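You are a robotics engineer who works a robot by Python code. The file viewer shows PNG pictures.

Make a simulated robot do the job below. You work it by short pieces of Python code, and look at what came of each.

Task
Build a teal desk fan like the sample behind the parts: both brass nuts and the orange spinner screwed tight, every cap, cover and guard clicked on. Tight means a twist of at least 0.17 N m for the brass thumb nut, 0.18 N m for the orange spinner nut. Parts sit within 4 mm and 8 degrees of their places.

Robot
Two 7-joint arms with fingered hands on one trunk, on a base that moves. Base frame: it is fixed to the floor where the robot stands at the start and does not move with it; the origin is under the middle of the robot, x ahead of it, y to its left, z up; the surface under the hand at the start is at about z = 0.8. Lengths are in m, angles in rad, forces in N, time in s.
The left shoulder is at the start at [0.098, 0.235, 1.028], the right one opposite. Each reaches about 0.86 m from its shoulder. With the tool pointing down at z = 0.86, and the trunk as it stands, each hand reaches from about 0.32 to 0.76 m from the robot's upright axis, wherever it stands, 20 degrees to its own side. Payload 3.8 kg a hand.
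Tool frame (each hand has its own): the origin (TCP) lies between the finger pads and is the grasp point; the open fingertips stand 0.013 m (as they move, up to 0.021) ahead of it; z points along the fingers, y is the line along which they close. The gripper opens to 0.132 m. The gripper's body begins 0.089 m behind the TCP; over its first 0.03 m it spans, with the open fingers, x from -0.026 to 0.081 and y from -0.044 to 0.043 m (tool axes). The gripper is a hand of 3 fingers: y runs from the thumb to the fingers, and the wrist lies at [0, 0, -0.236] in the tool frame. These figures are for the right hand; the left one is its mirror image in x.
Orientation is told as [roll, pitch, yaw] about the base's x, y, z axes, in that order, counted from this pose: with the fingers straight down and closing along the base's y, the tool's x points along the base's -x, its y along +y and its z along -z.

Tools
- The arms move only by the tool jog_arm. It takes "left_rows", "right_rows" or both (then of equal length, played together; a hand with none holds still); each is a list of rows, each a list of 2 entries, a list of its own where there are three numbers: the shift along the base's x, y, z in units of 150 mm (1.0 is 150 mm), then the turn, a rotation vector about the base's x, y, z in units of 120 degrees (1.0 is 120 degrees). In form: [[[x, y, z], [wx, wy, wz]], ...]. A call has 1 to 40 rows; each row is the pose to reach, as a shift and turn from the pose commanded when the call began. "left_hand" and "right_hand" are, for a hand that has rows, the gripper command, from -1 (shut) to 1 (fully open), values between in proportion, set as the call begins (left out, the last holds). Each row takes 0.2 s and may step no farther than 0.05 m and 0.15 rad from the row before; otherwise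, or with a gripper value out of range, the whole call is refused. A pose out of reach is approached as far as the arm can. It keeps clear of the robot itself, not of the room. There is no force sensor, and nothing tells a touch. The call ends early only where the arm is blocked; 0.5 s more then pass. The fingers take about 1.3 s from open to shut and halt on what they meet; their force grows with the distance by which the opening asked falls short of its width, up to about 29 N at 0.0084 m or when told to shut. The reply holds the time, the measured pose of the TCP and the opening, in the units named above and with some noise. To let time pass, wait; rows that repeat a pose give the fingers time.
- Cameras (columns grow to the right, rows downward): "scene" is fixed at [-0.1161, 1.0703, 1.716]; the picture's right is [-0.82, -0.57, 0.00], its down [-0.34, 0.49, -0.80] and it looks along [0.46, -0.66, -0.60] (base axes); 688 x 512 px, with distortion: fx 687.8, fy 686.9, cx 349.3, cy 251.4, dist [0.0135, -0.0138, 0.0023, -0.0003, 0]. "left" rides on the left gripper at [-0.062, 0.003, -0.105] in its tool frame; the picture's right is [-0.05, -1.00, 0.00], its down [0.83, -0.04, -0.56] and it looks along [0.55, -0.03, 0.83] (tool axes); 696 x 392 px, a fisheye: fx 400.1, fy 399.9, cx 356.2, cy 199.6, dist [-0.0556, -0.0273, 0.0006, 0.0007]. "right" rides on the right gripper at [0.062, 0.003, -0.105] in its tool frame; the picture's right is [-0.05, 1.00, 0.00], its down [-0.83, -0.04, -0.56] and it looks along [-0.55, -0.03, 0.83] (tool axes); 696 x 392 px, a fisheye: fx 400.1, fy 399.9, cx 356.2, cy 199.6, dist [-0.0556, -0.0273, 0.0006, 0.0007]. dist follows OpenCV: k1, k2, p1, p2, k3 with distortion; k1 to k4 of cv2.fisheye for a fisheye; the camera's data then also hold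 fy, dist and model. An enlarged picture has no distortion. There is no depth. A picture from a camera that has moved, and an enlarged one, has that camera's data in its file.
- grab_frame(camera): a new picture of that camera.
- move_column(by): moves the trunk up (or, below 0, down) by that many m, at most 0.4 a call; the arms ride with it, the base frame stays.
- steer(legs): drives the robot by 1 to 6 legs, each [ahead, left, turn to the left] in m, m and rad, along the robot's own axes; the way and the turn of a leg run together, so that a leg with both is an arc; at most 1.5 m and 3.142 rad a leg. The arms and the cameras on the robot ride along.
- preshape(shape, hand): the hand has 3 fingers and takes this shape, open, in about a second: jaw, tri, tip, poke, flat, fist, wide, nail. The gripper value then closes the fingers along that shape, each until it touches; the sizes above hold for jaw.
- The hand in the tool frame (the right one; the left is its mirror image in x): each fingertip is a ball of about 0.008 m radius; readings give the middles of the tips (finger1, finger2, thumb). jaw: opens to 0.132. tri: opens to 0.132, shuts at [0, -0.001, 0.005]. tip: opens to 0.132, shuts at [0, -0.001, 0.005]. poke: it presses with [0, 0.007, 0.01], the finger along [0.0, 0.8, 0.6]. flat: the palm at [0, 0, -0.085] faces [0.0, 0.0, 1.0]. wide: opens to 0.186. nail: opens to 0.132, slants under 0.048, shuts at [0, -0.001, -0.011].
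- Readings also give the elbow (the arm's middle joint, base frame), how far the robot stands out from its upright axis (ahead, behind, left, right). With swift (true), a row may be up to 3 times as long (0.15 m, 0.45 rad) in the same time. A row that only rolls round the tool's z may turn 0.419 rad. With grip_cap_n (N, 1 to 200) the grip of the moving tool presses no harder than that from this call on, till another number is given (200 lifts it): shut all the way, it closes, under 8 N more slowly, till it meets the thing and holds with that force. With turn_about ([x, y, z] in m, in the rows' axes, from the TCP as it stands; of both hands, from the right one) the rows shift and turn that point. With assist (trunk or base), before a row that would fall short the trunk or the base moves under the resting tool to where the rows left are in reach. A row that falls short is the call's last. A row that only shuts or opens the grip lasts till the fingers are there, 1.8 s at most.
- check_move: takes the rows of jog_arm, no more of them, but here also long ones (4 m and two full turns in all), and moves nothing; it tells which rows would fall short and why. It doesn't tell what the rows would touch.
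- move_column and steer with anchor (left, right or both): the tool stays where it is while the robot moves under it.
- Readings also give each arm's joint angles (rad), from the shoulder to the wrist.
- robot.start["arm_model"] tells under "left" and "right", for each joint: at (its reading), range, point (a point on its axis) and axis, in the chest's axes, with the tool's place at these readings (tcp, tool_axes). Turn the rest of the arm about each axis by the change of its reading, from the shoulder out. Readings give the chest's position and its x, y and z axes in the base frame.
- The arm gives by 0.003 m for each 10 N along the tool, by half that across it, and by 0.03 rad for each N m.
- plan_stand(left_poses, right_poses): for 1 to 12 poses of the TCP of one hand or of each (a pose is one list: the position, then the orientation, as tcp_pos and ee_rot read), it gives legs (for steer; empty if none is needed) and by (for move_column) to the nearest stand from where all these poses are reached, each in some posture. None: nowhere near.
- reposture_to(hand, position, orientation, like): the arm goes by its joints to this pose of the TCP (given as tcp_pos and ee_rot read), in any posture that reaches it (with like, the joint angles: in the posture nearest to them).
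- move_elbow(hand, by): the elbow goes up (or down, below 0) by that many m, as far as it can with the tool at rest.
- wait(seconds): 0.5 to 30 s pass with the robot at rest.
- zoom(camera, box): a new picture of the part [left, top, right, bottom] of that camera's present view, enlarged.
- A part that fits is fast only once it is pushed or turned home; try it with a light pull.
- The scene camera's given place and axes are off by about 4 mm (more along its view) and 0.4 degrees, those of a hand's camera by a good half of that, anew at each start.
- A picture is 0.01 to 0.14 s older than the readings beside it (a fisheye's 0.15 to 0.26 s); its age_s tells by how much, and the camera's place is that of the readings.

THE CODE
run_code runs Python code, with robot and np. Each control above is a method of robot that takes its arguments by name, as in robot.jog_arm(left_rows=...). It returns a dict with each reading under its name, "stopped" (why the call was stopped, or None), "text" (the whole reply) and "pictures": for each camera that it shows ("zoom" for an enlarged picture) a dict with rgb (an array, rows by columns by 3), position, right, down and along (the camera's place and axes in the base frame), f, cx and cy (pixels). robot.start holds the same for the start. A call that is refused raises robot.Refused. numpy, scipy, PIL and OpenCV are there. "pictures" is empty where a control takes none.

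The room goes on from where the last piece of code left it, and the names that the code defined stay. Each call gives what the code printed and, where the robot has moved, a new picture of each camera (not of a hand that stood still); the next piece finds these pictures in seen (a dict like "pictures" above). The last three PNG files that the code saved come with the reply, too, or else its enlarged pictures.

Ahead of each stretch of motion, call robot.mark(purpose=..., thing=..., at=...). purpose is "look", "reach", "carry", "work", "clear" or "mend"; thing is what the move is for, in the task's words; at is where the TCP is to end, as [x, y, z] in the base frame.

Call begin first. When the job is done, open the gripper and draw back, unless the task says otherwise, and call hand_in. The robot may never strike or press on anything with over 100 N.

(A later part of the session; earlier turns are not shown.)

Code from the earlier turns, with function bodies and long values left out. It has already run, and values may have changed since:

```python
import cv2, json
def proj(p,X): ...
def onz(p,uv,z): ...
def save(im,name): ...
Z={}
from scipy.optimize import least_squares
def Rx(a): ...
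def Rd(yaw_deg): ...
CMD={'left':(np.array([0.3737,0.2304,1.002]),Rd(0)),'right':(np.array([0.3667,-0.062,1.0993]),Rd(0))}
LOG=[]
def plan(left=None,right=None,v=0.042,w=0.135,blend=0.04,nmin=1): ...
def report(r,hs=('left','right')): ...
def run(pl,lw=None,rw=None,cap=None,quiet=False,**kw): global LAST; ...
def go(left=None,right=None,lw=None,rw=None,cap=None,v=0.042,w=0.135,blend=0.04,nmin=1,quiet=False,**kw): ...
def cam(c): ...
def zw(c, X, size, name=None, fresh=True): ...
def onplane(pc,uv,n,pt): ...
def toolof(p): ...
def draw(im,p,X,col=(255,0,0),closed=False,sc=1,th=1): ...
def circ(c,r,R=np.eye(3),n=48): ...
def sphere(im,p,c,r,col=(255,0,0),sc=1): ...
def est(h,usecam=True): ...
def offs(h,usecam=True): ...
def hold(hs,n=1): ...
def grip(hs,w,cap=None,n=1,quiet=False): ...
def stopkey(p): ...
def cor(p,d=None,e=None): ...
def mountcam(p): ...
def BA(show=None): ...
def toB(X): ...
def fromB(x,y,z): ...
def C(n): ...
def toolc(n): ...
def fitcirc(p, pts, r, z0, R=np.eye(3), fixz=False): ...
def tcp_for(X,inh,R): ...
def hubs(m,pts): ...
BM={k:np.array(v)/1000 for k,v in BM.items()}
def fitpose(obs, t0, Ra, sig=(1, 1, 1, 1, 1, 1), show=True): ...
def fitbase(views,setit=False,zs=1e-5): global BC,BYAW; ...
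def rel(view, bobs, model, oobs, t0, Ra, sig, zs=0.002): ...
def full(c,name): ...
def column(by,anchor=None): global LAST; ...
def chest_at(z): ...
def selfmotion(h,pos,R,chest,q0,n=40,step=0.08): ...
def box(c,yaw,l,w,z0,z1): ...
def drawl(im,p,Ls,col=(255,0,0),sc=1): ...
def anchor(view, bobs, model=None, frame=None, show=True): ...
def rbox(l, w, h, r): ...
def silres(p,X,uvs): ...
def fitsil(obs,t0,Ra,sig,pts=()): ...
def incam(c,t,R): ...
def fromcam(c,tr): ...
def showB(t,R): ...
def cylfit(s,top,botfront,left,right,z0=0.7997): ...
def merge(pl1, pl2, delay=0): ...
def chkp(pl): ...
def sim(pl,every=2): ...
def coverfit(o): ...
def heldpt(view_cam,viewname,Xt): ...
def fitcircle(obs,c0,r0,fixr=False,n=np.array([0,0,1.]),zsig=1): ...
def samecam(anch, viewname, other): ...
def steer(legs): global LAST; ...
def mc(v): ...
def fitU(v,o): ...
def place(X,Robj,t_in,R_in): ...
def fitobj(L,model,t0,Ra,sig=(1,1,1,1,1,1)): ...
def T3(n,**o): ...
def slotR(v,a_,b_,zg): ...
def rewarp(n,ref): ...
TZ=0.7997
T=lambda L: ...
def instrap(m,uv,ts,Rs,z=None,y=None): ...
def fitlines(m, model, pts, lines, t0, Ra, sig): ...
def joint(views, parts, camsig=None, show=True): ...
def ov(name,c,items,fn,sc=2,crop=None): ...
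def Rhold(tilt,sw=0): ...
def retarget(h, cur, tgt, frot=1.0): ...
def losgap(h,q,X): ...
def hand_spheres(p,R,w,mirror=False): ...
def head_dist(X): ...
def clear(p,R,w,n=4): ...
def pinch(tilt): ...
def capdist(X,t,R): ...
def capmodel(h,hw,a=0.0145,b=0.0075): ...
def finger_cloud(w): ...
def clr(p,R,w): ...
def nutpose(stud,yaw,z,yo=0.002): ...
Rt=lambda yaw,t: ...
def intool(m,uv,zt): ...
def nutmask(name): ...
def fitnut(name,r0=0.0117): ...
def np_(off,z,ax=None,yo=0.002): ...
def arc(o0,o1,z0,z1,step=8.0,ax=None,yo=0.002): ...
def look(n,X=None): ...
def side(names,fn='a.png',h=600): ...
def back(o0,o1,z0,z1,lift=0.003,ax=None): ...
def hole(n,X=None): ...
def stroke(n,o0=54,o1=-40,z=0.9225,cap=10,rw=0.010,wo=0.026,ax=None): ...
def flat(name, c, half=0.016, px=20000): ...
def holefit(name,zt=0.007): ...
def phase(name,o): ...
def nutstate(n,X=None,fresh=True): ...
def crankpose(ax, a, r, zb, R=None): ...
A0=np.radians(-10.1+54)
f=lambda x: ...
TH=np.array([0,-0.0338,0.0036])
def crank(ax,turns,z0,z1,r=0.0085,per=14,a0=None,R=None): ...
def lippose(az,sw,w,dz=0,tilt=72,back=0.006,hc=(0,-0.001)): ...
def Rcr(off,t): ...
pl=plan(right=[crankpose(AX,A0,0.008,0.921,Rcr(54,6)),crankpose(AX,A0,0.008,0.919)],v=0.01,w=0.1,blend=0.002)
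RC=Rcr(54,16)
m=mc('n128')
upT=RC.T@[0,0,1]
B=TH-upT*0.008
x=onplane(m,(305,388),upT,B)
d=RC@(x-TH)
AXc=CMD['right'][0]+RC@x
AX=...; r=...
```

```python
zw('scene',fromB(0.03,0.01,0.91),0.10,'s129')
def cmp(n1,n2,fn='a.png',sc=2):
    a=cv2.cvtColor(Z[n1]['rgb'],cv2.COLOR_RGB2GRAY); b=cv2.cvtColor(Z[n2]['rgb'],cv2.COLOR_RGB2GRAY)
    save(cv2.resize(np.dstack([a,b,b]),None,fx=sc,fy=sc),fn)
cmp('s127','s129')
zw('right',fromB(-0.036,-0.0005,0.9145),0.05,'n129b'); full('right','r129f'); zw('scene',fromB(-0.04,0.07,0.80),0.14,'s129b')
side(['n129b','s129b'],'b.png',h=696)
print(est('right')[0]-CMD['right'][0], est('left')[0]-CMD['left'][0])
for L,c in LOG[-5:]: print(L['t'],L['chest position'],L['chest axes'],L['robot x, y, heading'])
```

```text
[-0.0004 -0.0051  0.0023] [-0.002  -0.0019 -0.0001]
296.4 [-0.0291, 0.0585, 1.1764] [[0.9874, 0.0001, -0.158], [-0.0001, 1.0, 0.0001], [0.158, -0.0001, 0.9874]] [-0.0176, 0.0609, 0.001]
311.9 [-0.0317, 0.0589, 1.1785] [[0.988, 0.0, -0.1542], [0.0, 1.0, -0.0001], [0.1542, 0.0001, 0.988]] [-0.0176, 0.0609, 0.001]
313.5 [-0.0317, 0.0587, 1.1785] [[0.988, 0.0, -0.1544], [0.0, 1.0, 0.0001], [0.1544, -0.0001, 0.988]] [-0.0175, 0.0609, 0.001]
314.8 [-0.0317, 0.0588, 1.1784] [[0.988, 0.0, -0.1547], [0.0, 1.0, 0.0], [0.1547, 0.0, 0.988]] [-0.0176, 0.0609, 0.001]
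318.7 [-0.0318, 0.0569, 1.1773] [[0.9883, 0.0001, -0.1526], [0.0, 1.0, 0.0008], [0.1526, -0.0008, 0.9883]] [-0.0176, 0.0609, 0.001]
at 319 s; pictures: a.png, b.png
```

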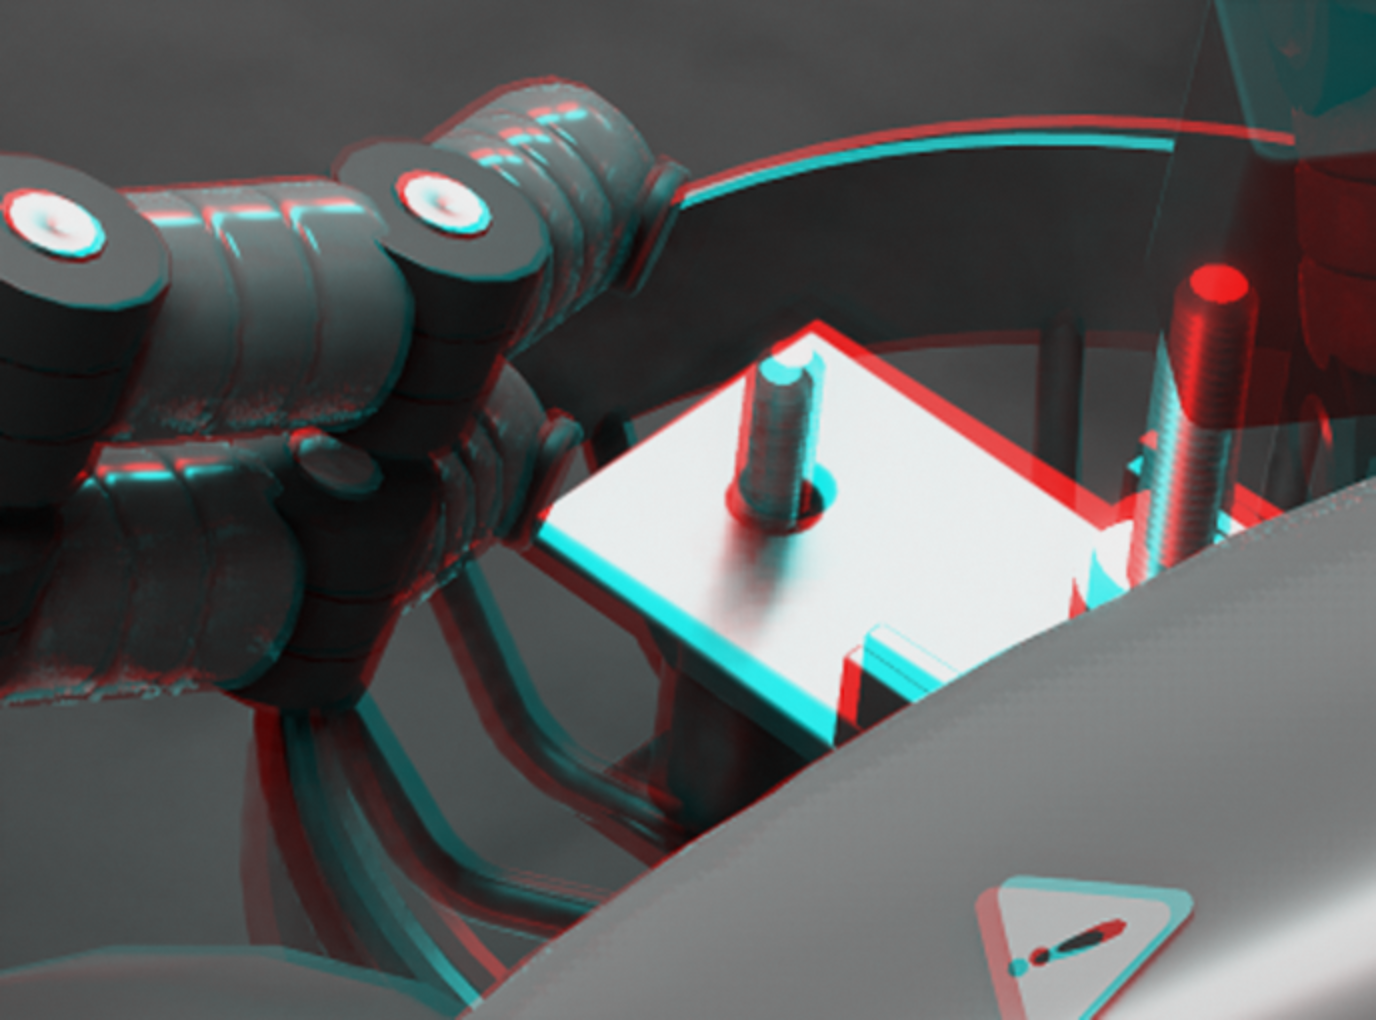

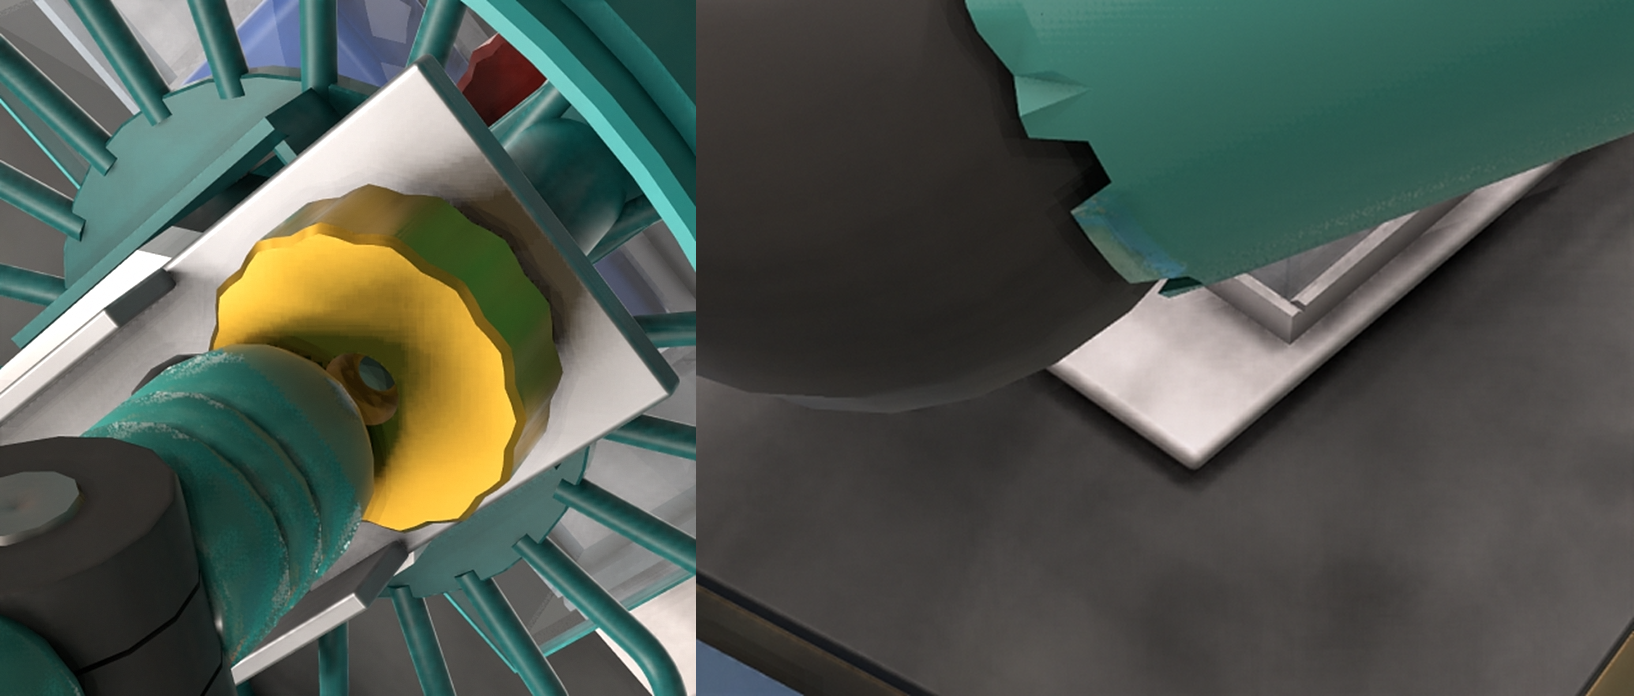

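```python
print(BM)
p0,R0_=CMD['right']
robot.mark(purpose='mend',thing='brass thumb nut',at=(p0+[0.003,-0.006,0.012]).tolist())
r=run({'right':[(p0+[0.002,-0.005,0.001],R0_),(p0+[0.003,-0.007,0.006],R0_),(p0+[0.002,-0.005,0.012],R0_)]})
report(r,['left']); print(r['chest position'])
zw('scene',fromB(0.03,0.01,0.91),0.10,'s130'); cmp('s127','s130')
zw('scene',fromB(-0.04,0.07,0.80),0.14,'s130b'); full('right','r130f'); zw('right',fromB(-0.036,-0.0005,0.9145),0.05,'n130')
for k,v in BM.items():
    uv=proj(Z['s130b'],fromB(*v) if v[2]>0.5 else fromB(v[0],v[1],TZ+v[2]))[0]
    if 0<uv[0]<688 and 0<uv[1]<510: print(k,v,uv*696/510)
side(['n130','s130b'],'b.png',h=696); save(cv2.resize(Z['r130f']['rgb'],None,fx=2,fy=2),'c.png')
```

```text
{'pegL': array([-0.023 ,  0.037 ,  0.8217]), 'pegR': array([-0.023 , -0.037 ,  0.8217]), 'rim1': array([0.0514, 0.0612, 0.8103]), 'rim2': array([ 0.0514, -0.0612,  0.8103]), 'rim3': array([-0.0514,  0.0612,  0.8103]), 'rim4': array([-0.0514, -0.0612,  0.8103]), 'pk1': array([-0.0074,  0.0172,  0.81  ]), 'pk2': array([-0.0074, -0.0172,  0.81  ]), 'pk3': array([-0.0387,  0.0172,  0.81  ]), 'pk4': array([-0.0387, -0.0172,  0.81  ]), 'bt1': array([0.0433, 0.0365, 0.81  ]), 'bt2': array([ 0.0433, -0.0365,  0.81  ]), 'bt3': array([0.    , 0.0365, 0.81  ]), 'bt4': array([ 0.    , -0.0365,  0.81  ]), 'sRa': array([ 0.0168, -0.0856,  0.8285]), 'sRb': array([-0.0168, -0.0856,  0.8285]), 'sRc': array([-0.0168, -0.066 ,  0.8285]), 'sRd': array([ 0.0168, -0.066 ,  0.8285]), 'sLa': array([0.0168, 0.0856, 0.8285]), 'sLb': array([-0.0168,  0.0856,  0.8285]), 'sLc': array([-0.0168,  0.066 ,  0.8285]), 'sLd': array([0.0168, 0.066 , 0.8285]), 'sh': array([-0.023 ,  0.    ,  0.8407]), 'cv1': array([0.0484, 0.0584, 0.8325]), 'cv2': array([ 0.0484, -0.0584,  0.8325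]), 'cv3': array([-0.0484,  0.0584,  0.8325]), 'cv4': array([-0.0484, -0.0584,  0.8325]), 'pl1': array([0.055 , 0.0862, 0.804 ]), 'pl2': array([ 0.055 , -0.0862,  0.804 ]), 'pl3': array([-0.055 ,  0.0862,  0.804 ]), 'pl4': array([-0.055 , -0.0862,  0.804 ]), 'uLf': (0.013, 0.0818, 0.8843), 'uLn': (-0.013, 0.0818, 0.8843), 'uLi': (-0.013, 0.0698, 0.8843), 'uLp': (0.013, 0.0818, 0.9074), 'uRf': (0.013, -0.0818, 0.8843), 'uRn': (-0.013, -0.0818, 0.8843), 'uRfi': (0.013, -0.0698, 0.8843), 'uRni': (-0.013, -0.0698, 0.8843)}
t 319.7 stopped None
  right [0.2433 0.2655 0.9274] err mm [-1.9 -2.  -0.2] rpy [-16.2  -0.2  43.8] rerr [ 0.    -0.004 -0.002] w 0.0474 elbow [0.2496, 0.0349, 1.2585]
     q [2.159, -0.18, -1.578, 1.328, 1.787, -1.426, -0.45] tips [[0.0126, 0.033, 0.0046], [-0.0124, 0.0332, 0.0047], [0.0004, -0.029, 0.0026]]
t 319.7 stopped None
  left [0.3733 0.2329 0.9273] err mm [ 0.1 -0.1  0.4] rpy [-0.4 71.8 49.6] rerr [ 0.001 -0.003  0.001] w 0.0445 elbow [0.2274, 0.481, 1.0339]
     q [0.915, 0.812, -0.681, 1.154, -0.857, 1.88, -0.18] tips [[-0.0122, 0.0282, 0.0053], [0.0112, 0.031, 0.0047], [-0.0001, -0.0321, 0.0037]]
[-0.032, 0.0591, 1.1794]
pegL [-0.023   0.037   0.8217] [539.6984  74.6799]
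rim3 [-0.0514  0.0612  0.8103] [577.6797 316.0462]
pk1 [-0.0074  0.0172  0.81  ] [540.3171   9.6989]
pk3 [-0.0387  0.0172  0.81  ] [702.0402 115.8034]
bt3 [0.     0.0365 0.81  ] [419.3226  50.343 ]
sLa [0.0168 0.0856 0.8285] [119.4713  73.9861]
sLb [-0.0168  0.0856  0.8285] [291.8811 192.4455]
sLc [-0.0168  0.066   0.8285] [381.1208 122.2035]
sLd [0.0168 0.066  0.8285] [208.9001   5.8889]
cv3 [-0.0484  0.0584  0.8325] [583.891  187.7563]
pl3 [-0.055   0.0862  0.804 ] [482.0735 452.0986]
at 320 s; pictures: scene, right, a.png, b.png, c.png
```

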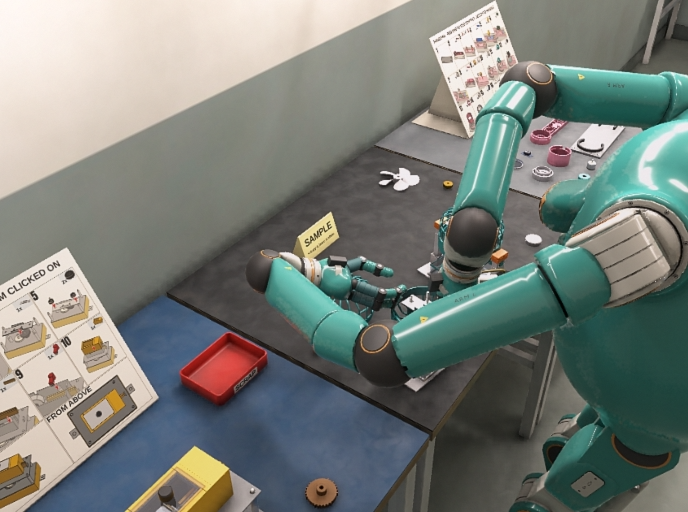

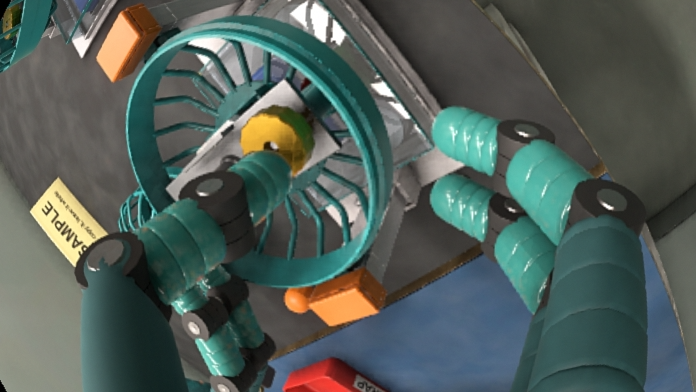

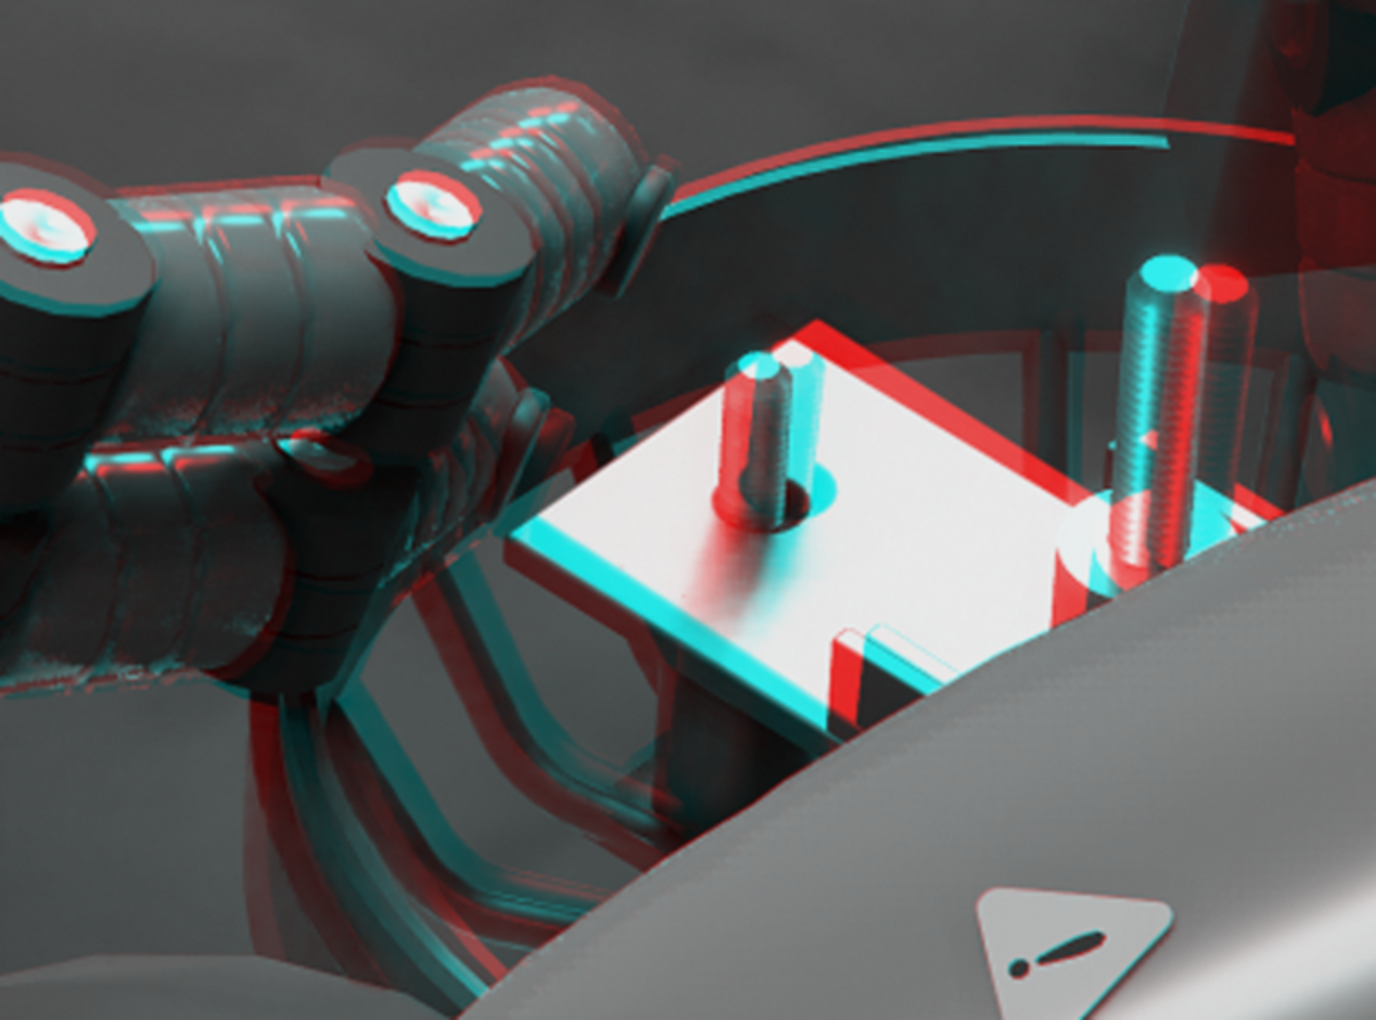

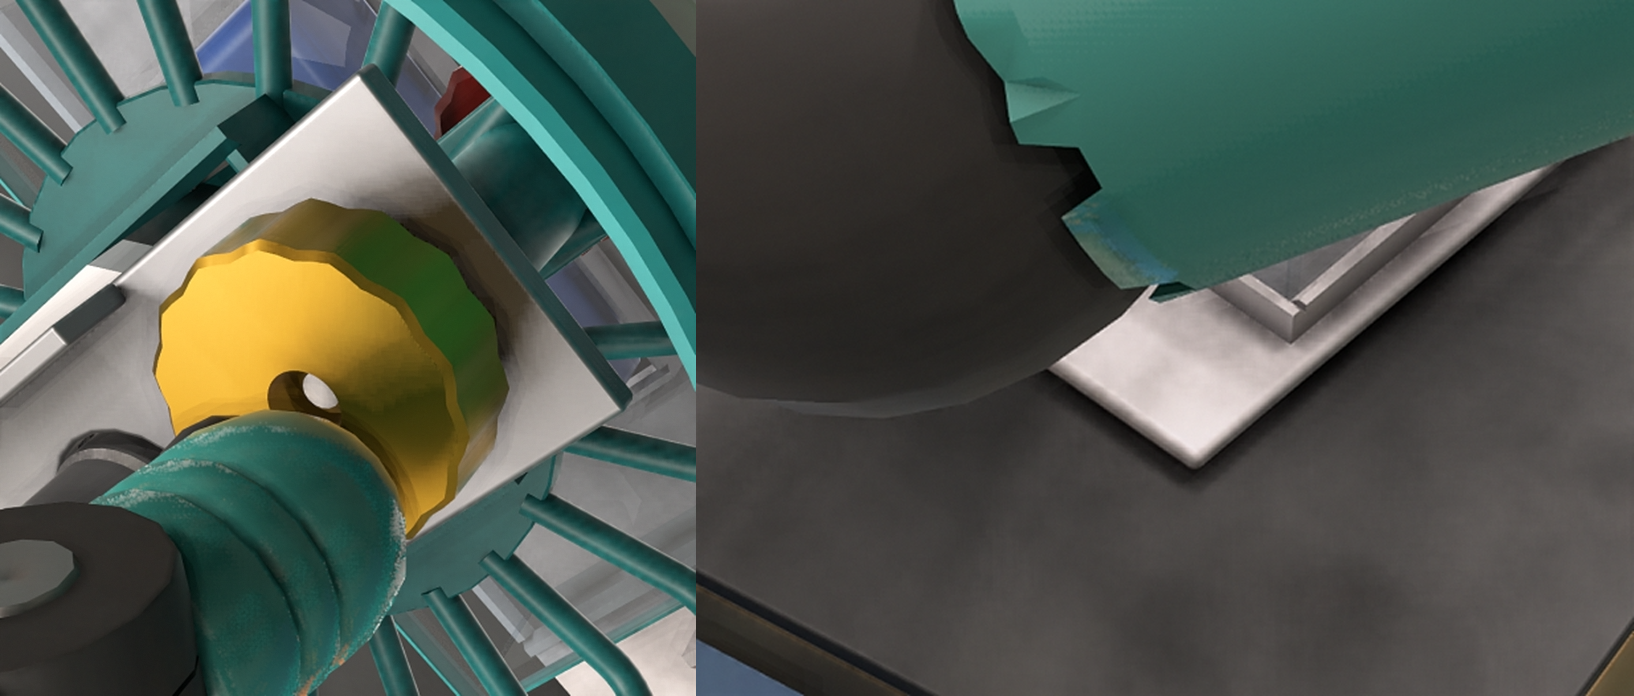

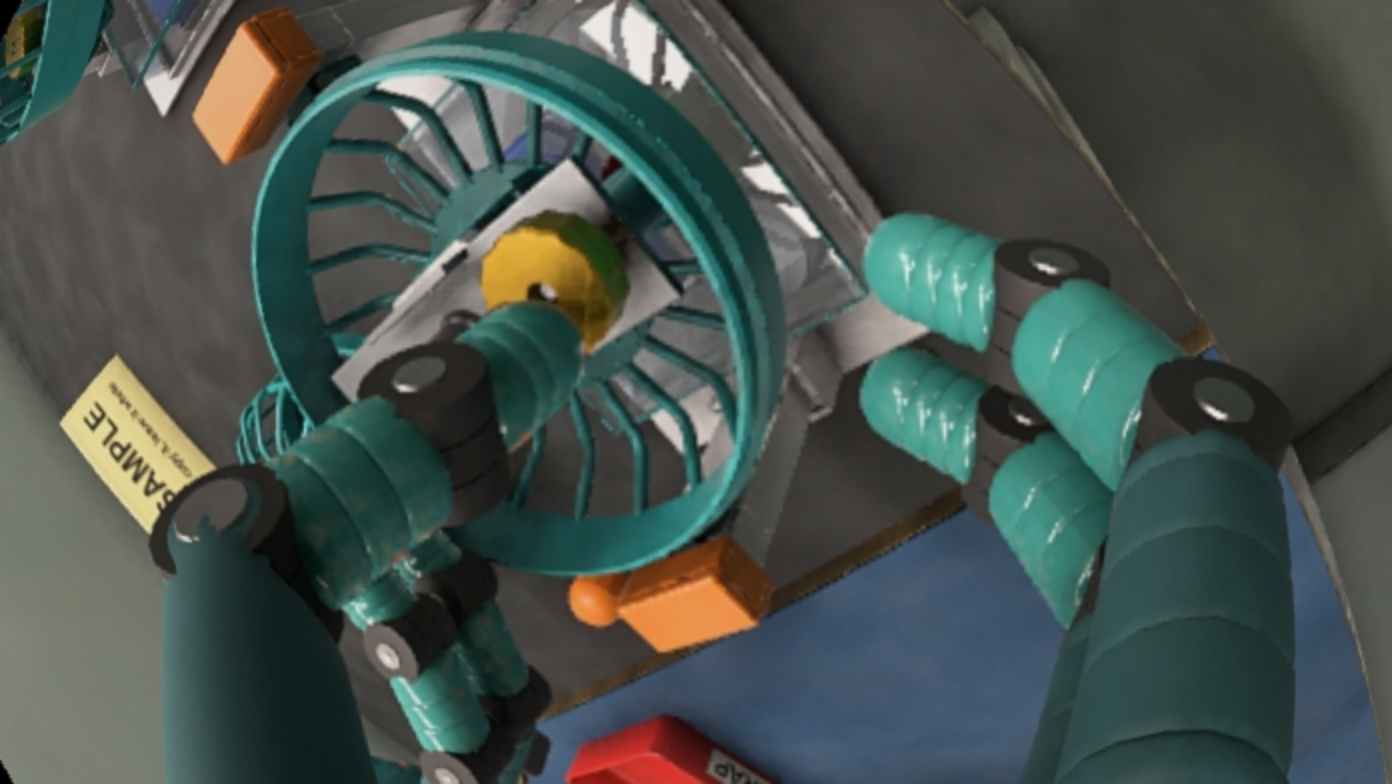

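```python
r=robot.wait(seconds=0.5); LAST=r; report(r)
zw('scene',fromB(0.03,0.01,0.91),0.10,'s131'); cmp('s127','s131')
zw('left',fromB(-0.0,0,0.91),0.10,'l131'); zw('right',fromB(-0.036,-0.0005,0.9145),0.05,'n131')
side(['l131','n131'],'b.png',h=696)
for k in('pl3',): print(toB(onz(Z['s130b'],(499*510/696,464*510/696),0.804)))
print(toB(onz(Z['s130b'],(596*510/696,315*510/696),0.8103)))
```

```text
t 320.2 stopped None
  left [0.3735 0.2326 0.9273] err mm [ 0.3 -0.4  0.4] rpy [-0.5 71.9 49.6] rerr [-0.    -0.003  0.002] w 0.0461 elbow [0.2274, 0.481, 1.0339]
     q [0.916, 0.81, -0.681, 1.152, -0.857, 1.88, -0.182] tips [[-0.0116, 0.0297, 0.0045], [0.0112, 0.031, 0.0047], [-0.0001, -0.0321, 0.0037]]
  right [0.2434 0.2657 0.9279] err mm [-1.8 -1.8  0.3] rpy [-16.   -0.3  43.9] rerr [ 0.003 -0.004 -0.   ] w 0.051 elbow [0.2496, 0.0349, 1.2585]
     q [2.159, -0.18, -1.576, 1.328, 1.787, -1.428, -0.45] tips [[0.0126, 0.033, 0.0046], [-0.0124, 0.0332, 0.0047], [0.0003, -0.0342, 0.0043]]
[-0.0583  0.0862  0.804 ]
[-0.0533  0.0592  0.8103]
at 320 s; pictures: scene, right, a.png, b.png
```

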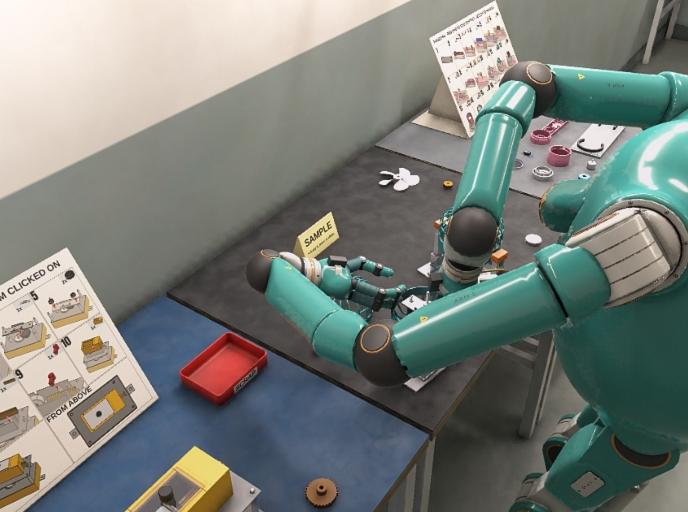

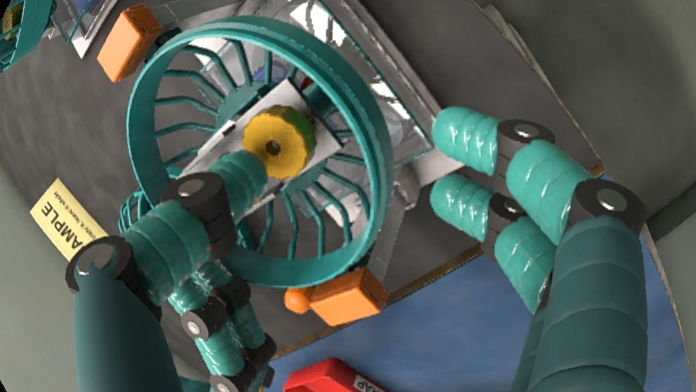

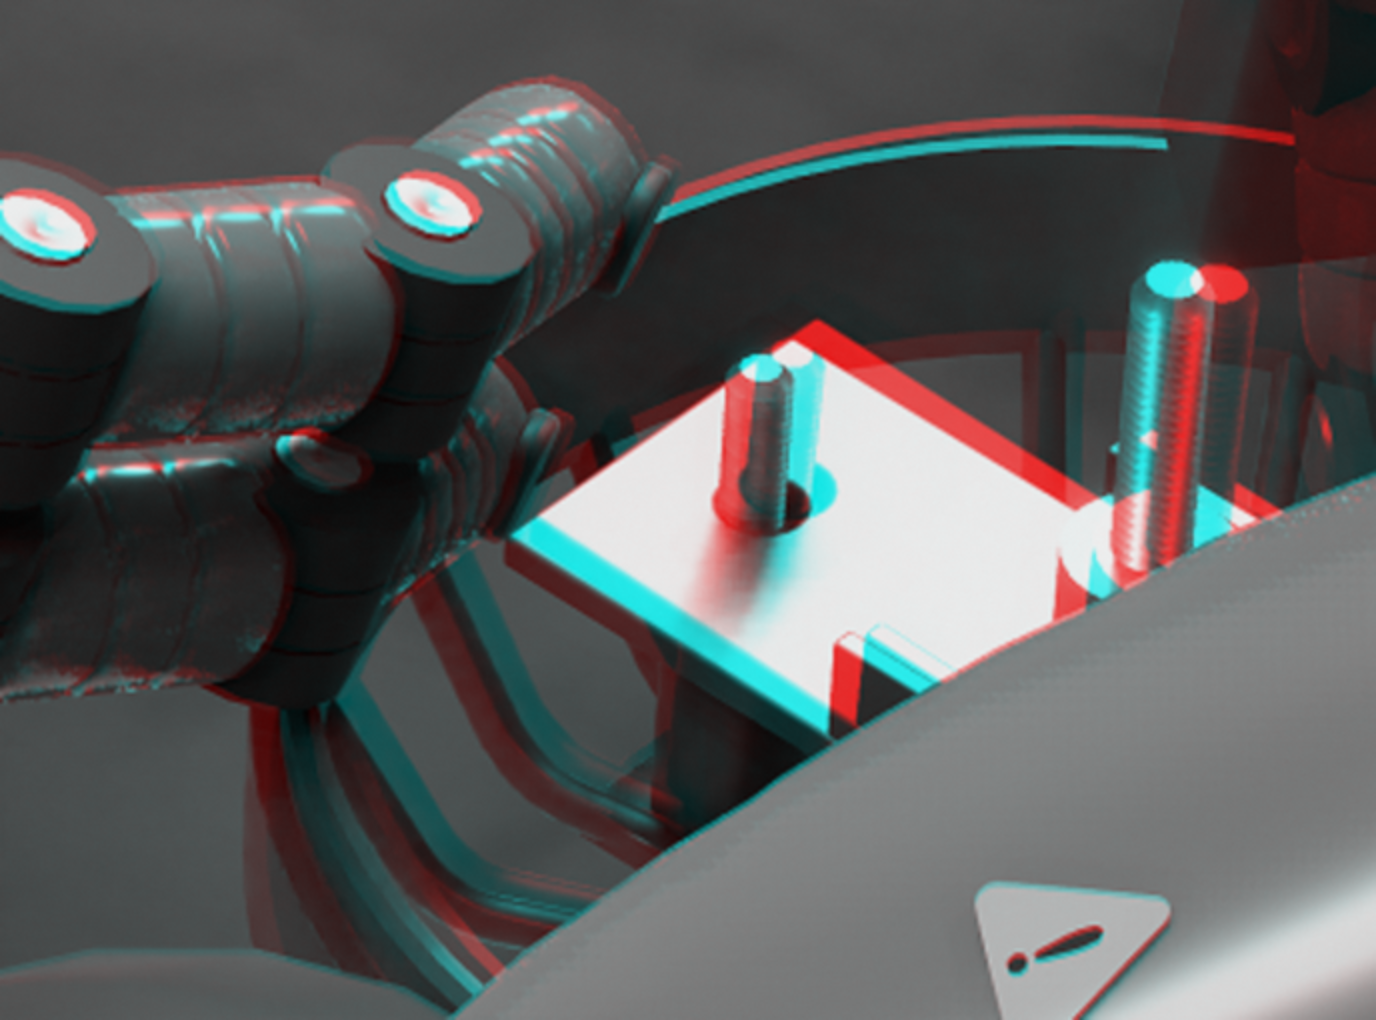

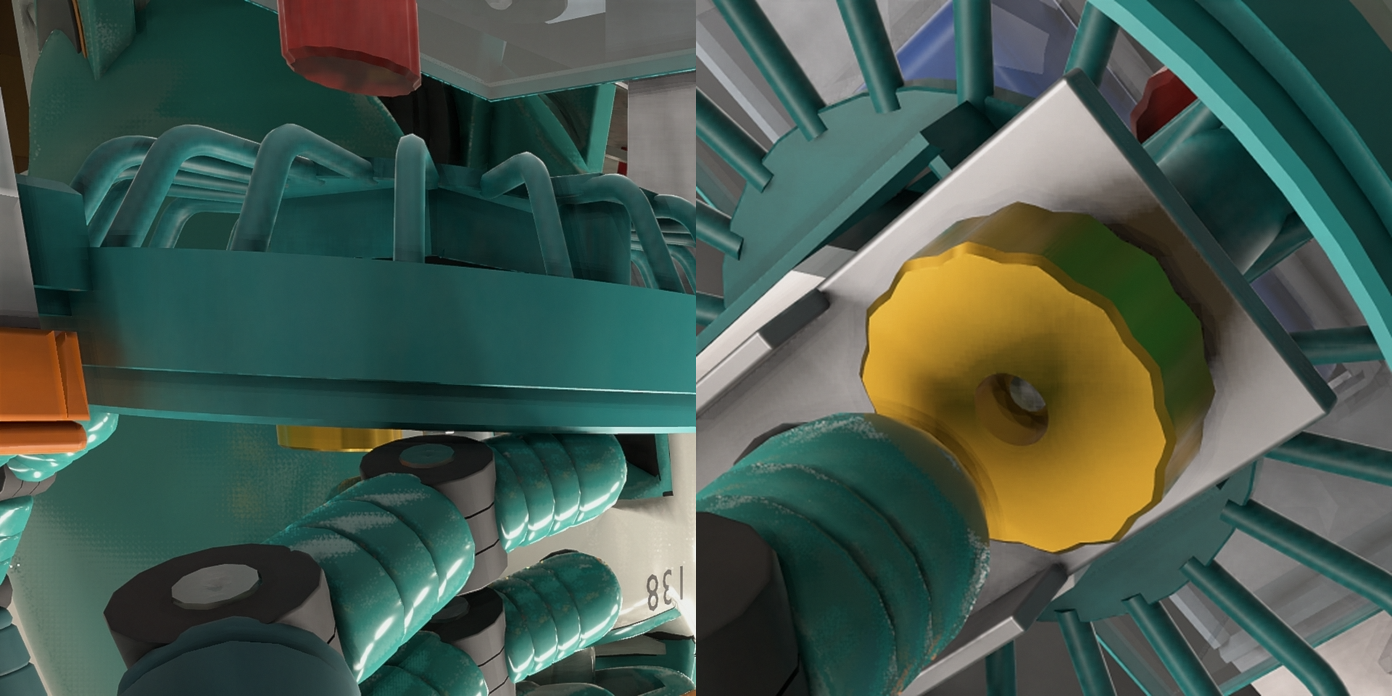

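```python
m=mc('n131'); p,R=est('right'); upT=R.T@[0,0,1]
for zt in (0.9165,0.918):
    x=onplane(m,(315,408),upT,R.T@(np.r_[p[:2],zt]-p)); print(p+R@x, CMD['right'][0]+CMD['right'][1]@x)
AX=np.array([0.2622,0.2445,0])
pl=plan(right=[(CMD['right'][0]+[0.002,-0.003,0.007],Rcr(55,8)),np_(58,0.935,yo=0.0025)],v=0.012,w=0.1,blend=0.006)
print([clr(p-[0.002,0.001,0],R,0.042) for p,R in pl['right']])
robot.mark(purpose='reach',thing='brass thumb nut',at=np_(58,0.935)[0].tolist())
r=run(pl,rw=0.042)
zw('right',fromB(-0.036,0.001,0.9165),0.05,'n132'); nutstate('n132',fresh=False); save(Z['n132']['rgb'],'a.png')
```

```text
[0.2623 0.2427 0.9165] [0.264  0.2441 0.916 ]
[0.2611 0.2428 0.918 ] [0.2628 0.2441 0.9175]
[(np.float64(16.2), 'thDIP', 'shaft'), (np.float64(13.4), 'thDIP', 'shaft'), (np.float64(7.0), 'thDIP', 'shaft'), (np.float64(3.6), 'thDIP', 'shaft'), (np.float64(4.5), 'thDIP', 'shaft'), (np.float64(4.7), 'thDIP', 'shaft')]
t 321.6 stopped None
  right [0.2626 0.2405 0.9351] err mm [-1.5 -2.3  0.1] rpy [-0.1  0.1 47.8] rerr [-0.002 -0.001 -0.001] w 0.0415 elbow [0.2996, -0.0443, 1.2567]
     q [2.014, 0.086, -1.532, 1.531, 1.791, -1.269, -0.602] tips [[0.012, 0.0291, 0.0046], [-0.0123, 0.0291, 0.005], [-0.0008, -0.0304, 0.0034]]
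n132 hole [6.22 2.04 2.61] tip dy 0.1 depth 2.49 phase -2.0 amp 0.23 R 10.6 cw angle mod 25.7 1.6
at 322 s; pictures: scene, right, a.png
```

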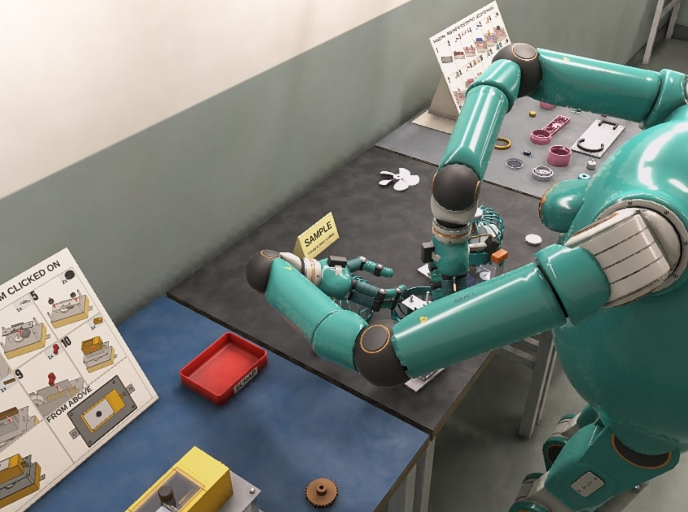

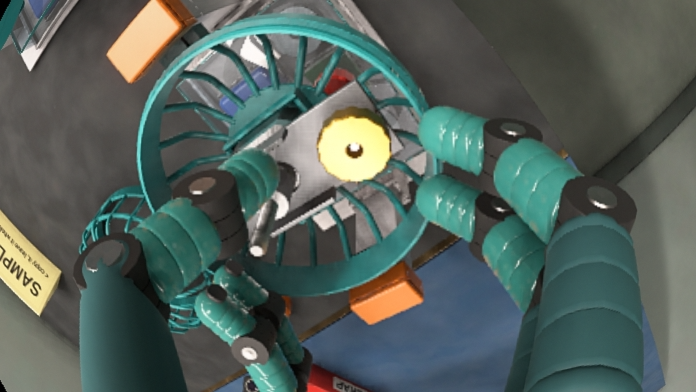

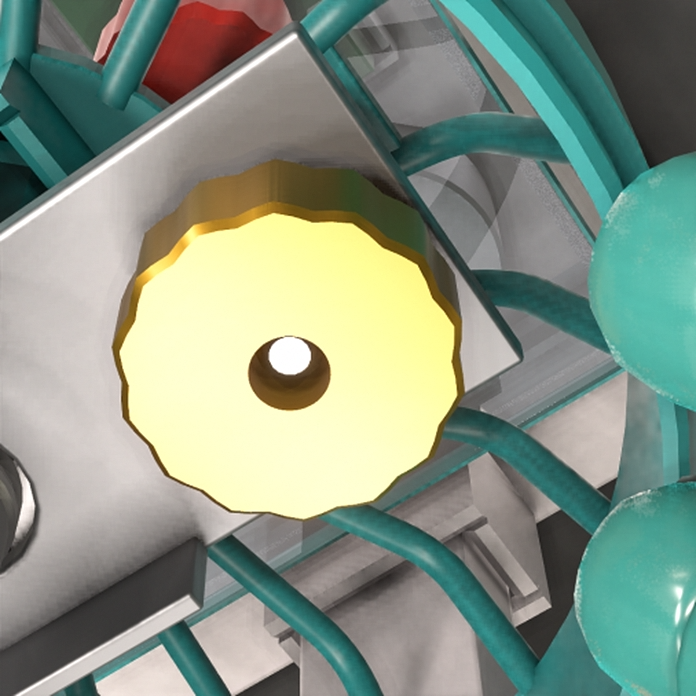

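```python
sA_=fromB(-0.036,-0.001,0)
for z in (0.928,0.9245):
    print(z,[(o,clr(*nutpose(sA_,-10.1+o,z,0.0025),0.011)[0].item()) for o in (75,70,65,60,40,20,0,-20,-40,-45,-50,-55)])
AX=CMD['right'][0]+CMD['right'][1]@[0.0004,0.0017,0]; AX[2]=0; print(AX)
YO=0.0025
robot.mark(purpose='work',thing='brass thumb nut',at=np_(-42,0.924,yo=YO)[0].tolist())
r=run({'right':[np_(58,0.935,yo=YO),np_(59,0.932,yo=YO),np_(60,0.928,yo=YO),np_(60,0.925,yo=YO),np_(60,0.9243,yo=YO)]},rw=0.011,cap=40)
zw('right',fromB(-0.036,0.001,0.9165),0.05,'n133'); report(r,['left'])
save(Z['n133']['rgb'],'a.png')
```

```text
0.928 [(75, 0.0), (70, 0.4), (65, 3.0), (60, 5.1), (40, 5.1), (20, 5.1), (0, 5.7), (-20, 7.1), (-40, 3.5), (-45, 0.8), (-50, 0.0), (-55, 0.0)]
0.9245 [(75, 0.0), (70, 0.4), (65, 1.6), (60, 1.6), (40, 1.6), (20, 1.6), (0, 2.9), (-20, 5.1), (-40, 3.3), (-45, 0.8), (-50, 0.0), (-55, 0.0)]
[0.2625 0.2437 0.    ]
t 323.9 stopped None
  right [0.2603 0.2431 0.9281] err mm [-4.1  1.   3.8] rpy [ 0.3 -0.1 49.7] rerr [ 0.005  0.003 -0.004] w 0.0115 elbow [0.3011, -0.0426, 1.2513]
     q [1.997, 0.077, -1.538, 1.529, 1.777, -1.26, -0.628] tips [[0.0121, 0.0127, 0.0042], [-0.0118, 0.0109, 0.0035], [0.0001, -0.0133, 0.0037]]
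t 323.9 stopped None
  left [0.3711 0.2312 0.9284] err mm [-2.1 -1.8  1.5] rpy [ 0.6 72.  50.5] rerr [ 0.002  0.003 -0.   ] w 0.0471 elbow [0.2274, 0.481, 1.0339]
     q [0.916, 0.81, -0.681, 1.154, -0.855, 1.88, -0.175] tips [[-0.012, 0.032, 0.0039], [0.0112, 0.031, 0.0047], [-0.0001, -0.0321, 0.0037]]
at 324 s; pictures: scene, right, a.png
```

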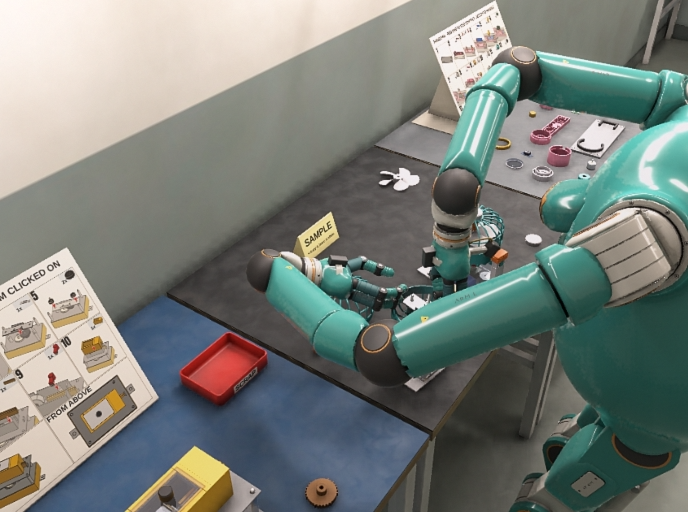

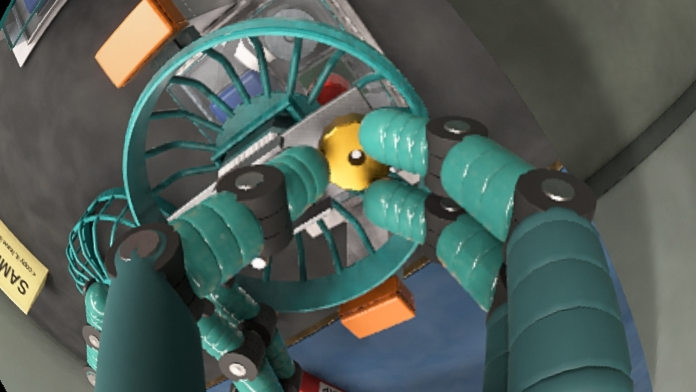

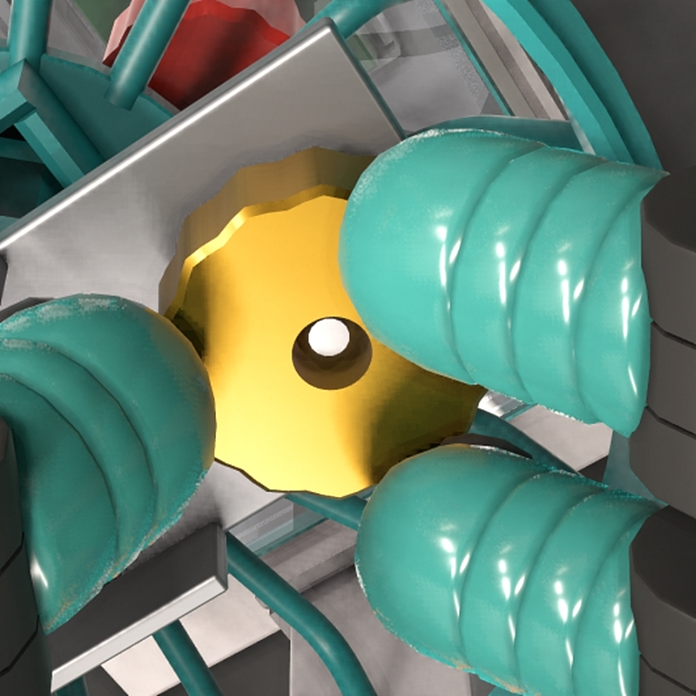

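```python
def nutstate(n,zt=None,fresh=True,X=None):
    if fresh: zw('right',NX if X is None else X,0.05,n)
    try:
        o,t,d=holefit(n); k=0.00292/o[2]; m=mc(n); c=m['position']+(np.array([o[0],o[1],0.007])-m['position'])*k
        o,t,d=holefit(n,c[2]); ph,amp,rad=phase(n,np.r_[o[:2],c[2]]); yaw=np.degrees(LAST['right_ee_rot'][2])
        print(n,'nut in tool',np.round(c*1000,1),'depth',round(d*1000,2),'phase',round(ph,1),'amp',round(amp,2),'R',round(rad,2),'cw angle mod 25.7',round((ph-yaw)%(360/14),1))
    except Exception as e: print(n,'nofit',repr(e))
def phase(name,o):
    im=cv2.GaussianBlur(flat(name,o),(0,0),1.5).astype(float); n=im.shape[0]
    th=np.radians(np.arange(0,360,1.0)); rr=np.arange(0.0108,0.0127,0.00003)*20000
    U=(n/2+np.outer(np.sin(th),rr)).astype(np.float32); V=(n/2-np.outer(np.cos(th),rr)).astype(np.float32)
    S=cv2.remap(im[...,1].astype(np.float32)+im[...,0].astype(np.float32),U,V,cv2.INTER_LINEAR); Rr=cv2.remap((im[...,0]-im[...,2]).astype(np.float32),U,V,cv2.INTER_LINEAR)
    D=np.diff(S,axis=1); e=rr[np.argmin(D,axis=1)]/20; sel=(Rr[:,2]>25)&(D.min(1)<-12)
    A=np.c_[np.cos(14*th),np.sin(14*th),np.cos(th),np.sin(th),np.ones(360)][sel]
    c=least_squares(lambda c:np.r_[A@c-e[sel],c[2:4]*0.5],[0,0,0,0,11.8],loss='soft_l1',f_scale=0.1).x
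    return np.degrees(np.arctan2(c[1],c[0]))/14,np.hypot(c[0],c[1]),c[4]
NX=fromB(-0.036,0.001,0.916)
nutstate('n132',fresh=False); nutstate('n133',fresh=False)
r=run({'right':arc(60,-42,0.9243,0.924,yo=YO)}); report(r,['left'])
nutstate('n134'); side(['n133','n134'],'a.png',h=696)
```

```text
n132 nut in tool [-0.1  1.7 19.5] depth 2.78 phase -1.9 amp 0.24 R 11.86 cw angle mod 25.7 25.5
n133 nut in tool [ 0.9  2.6 12.4] depth 2.43 phase -0.1 amp 0.24 R 11.8 cw angle mod 25.7 1.7
t 327.1 stopped None
  right [0.2557 0.2431 0.93  ] err mm [-4.9  1.   6. ] rpy [  0.6   0.  -51.8] rerr [ 0.006 -0.008  0.005] w 0.0112 elbow [0.2895, -0.0324, 1.2849]
     q [2.136, 0.073, -1.655, 1.548, 1.913, -1.117, 1.126] tips [[0.0118, 0.0142, 0.005], [-0.0112, 0.012, 0.0048], [0.0001, -0.0133, 0.0037]]
t 327.1 stopped None
  left [0.3707 0.2322 0.9282] err mm [-2.5 -0.8  1.3] rpy [ 0.1 71.9 50. ] rerr [ 0.002 -0.001  0.   ] w 0.0462 elbow [0.2306, 0.4795, 1.0336]
     q [0.915, 0.813, -0.681, 1.157, -0.855, 1.878, -0.175] tips [[-0.0119, 0.031, 0.0051], [0.0112, 0.031, 0.0047], [-0.0001, -0.0321, 0.0037]]
n134 nut in tool [-1.2  2.4 14.8] depth 2.28 phase -11.5 amp 0.26 R 11.8 cw angle mod 25.7 14.5
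at 327 s; pictures: scene, right, a.png
```

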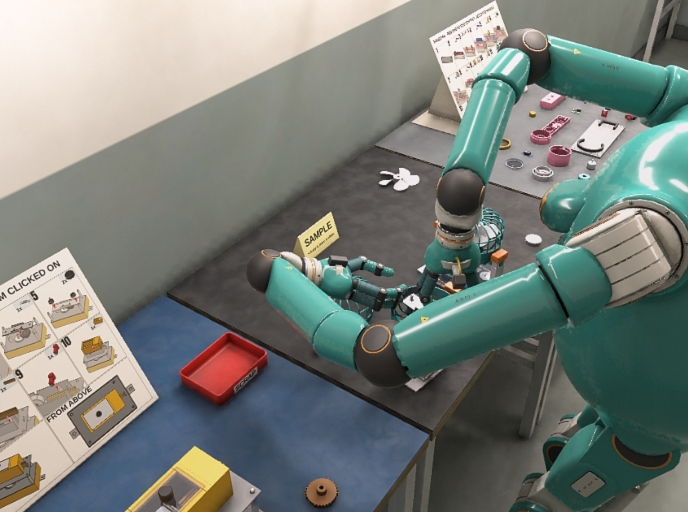

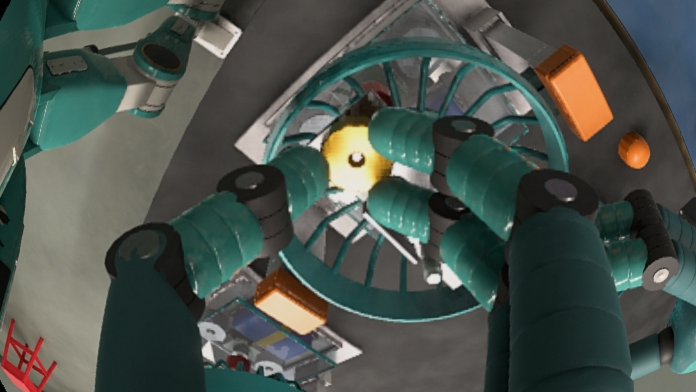

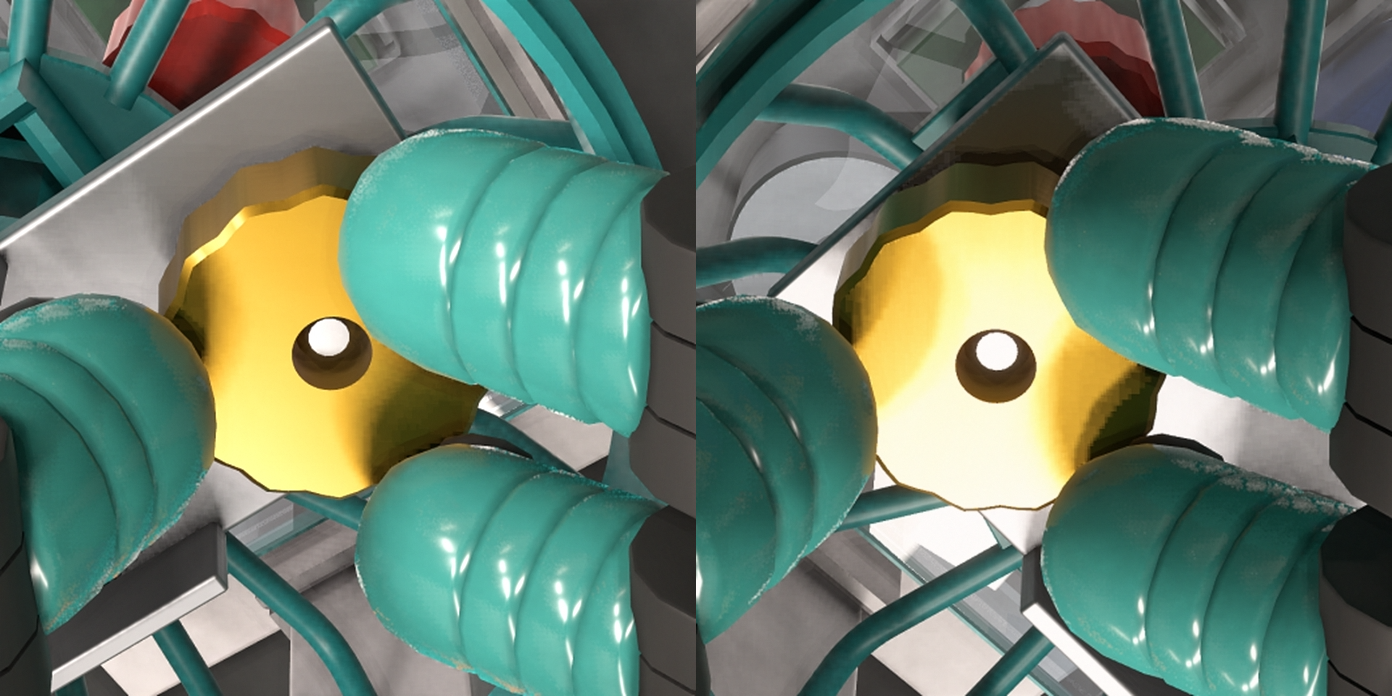

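```python
zw('scene',fromB(-0.015,0,0.93),0.09,'s134'); zw('left',fromB(-0.02,0,0.925),0.08,'l134'); zw('right',fromB(-0.01,0,0.93),0.06,'r134')
side(['l134','s134'],'a.png',h=696); save(Z['r134']['rgb'],'b.png')
for L,c in LOG[-4:]: print(L['t'],L['chest position'],L['chest axes'][0],L['right_joint angles'])
print(est('right')[0]-CMD['right'][0])
```

```text
319.7 [-0.032, 0.0591, 1.1794] [0.9881, 0.0001, -0.1535] [2.159, -0.18, -1.578, 1.328, 1.787, -1.426, -0.45]
321.6 [-0.0317, 0.059, 1.1793] [0.988, 0.0, -0.1543] [2.014, 0.086, -1.532, 1.531, 1.791, -1.269, -0.602]
323.9 [-0.0329, 0.058, 1.1793] [0.9882, 0.0001, -0.1529] [1.997, 0.077, -1.538, 1.529, 1.777, -1.26, -0.628]
327.1 [-0.0332, 0.0584, 1.1791] [0.9882, 0.0001, -0.1533] [2.136, 0.073, -1.655, 1.548, 1.913, -1.117, 1.126]
[-0.0048  0.0002  0.0062]
at 327 s; pictures: a.png, b.png
```

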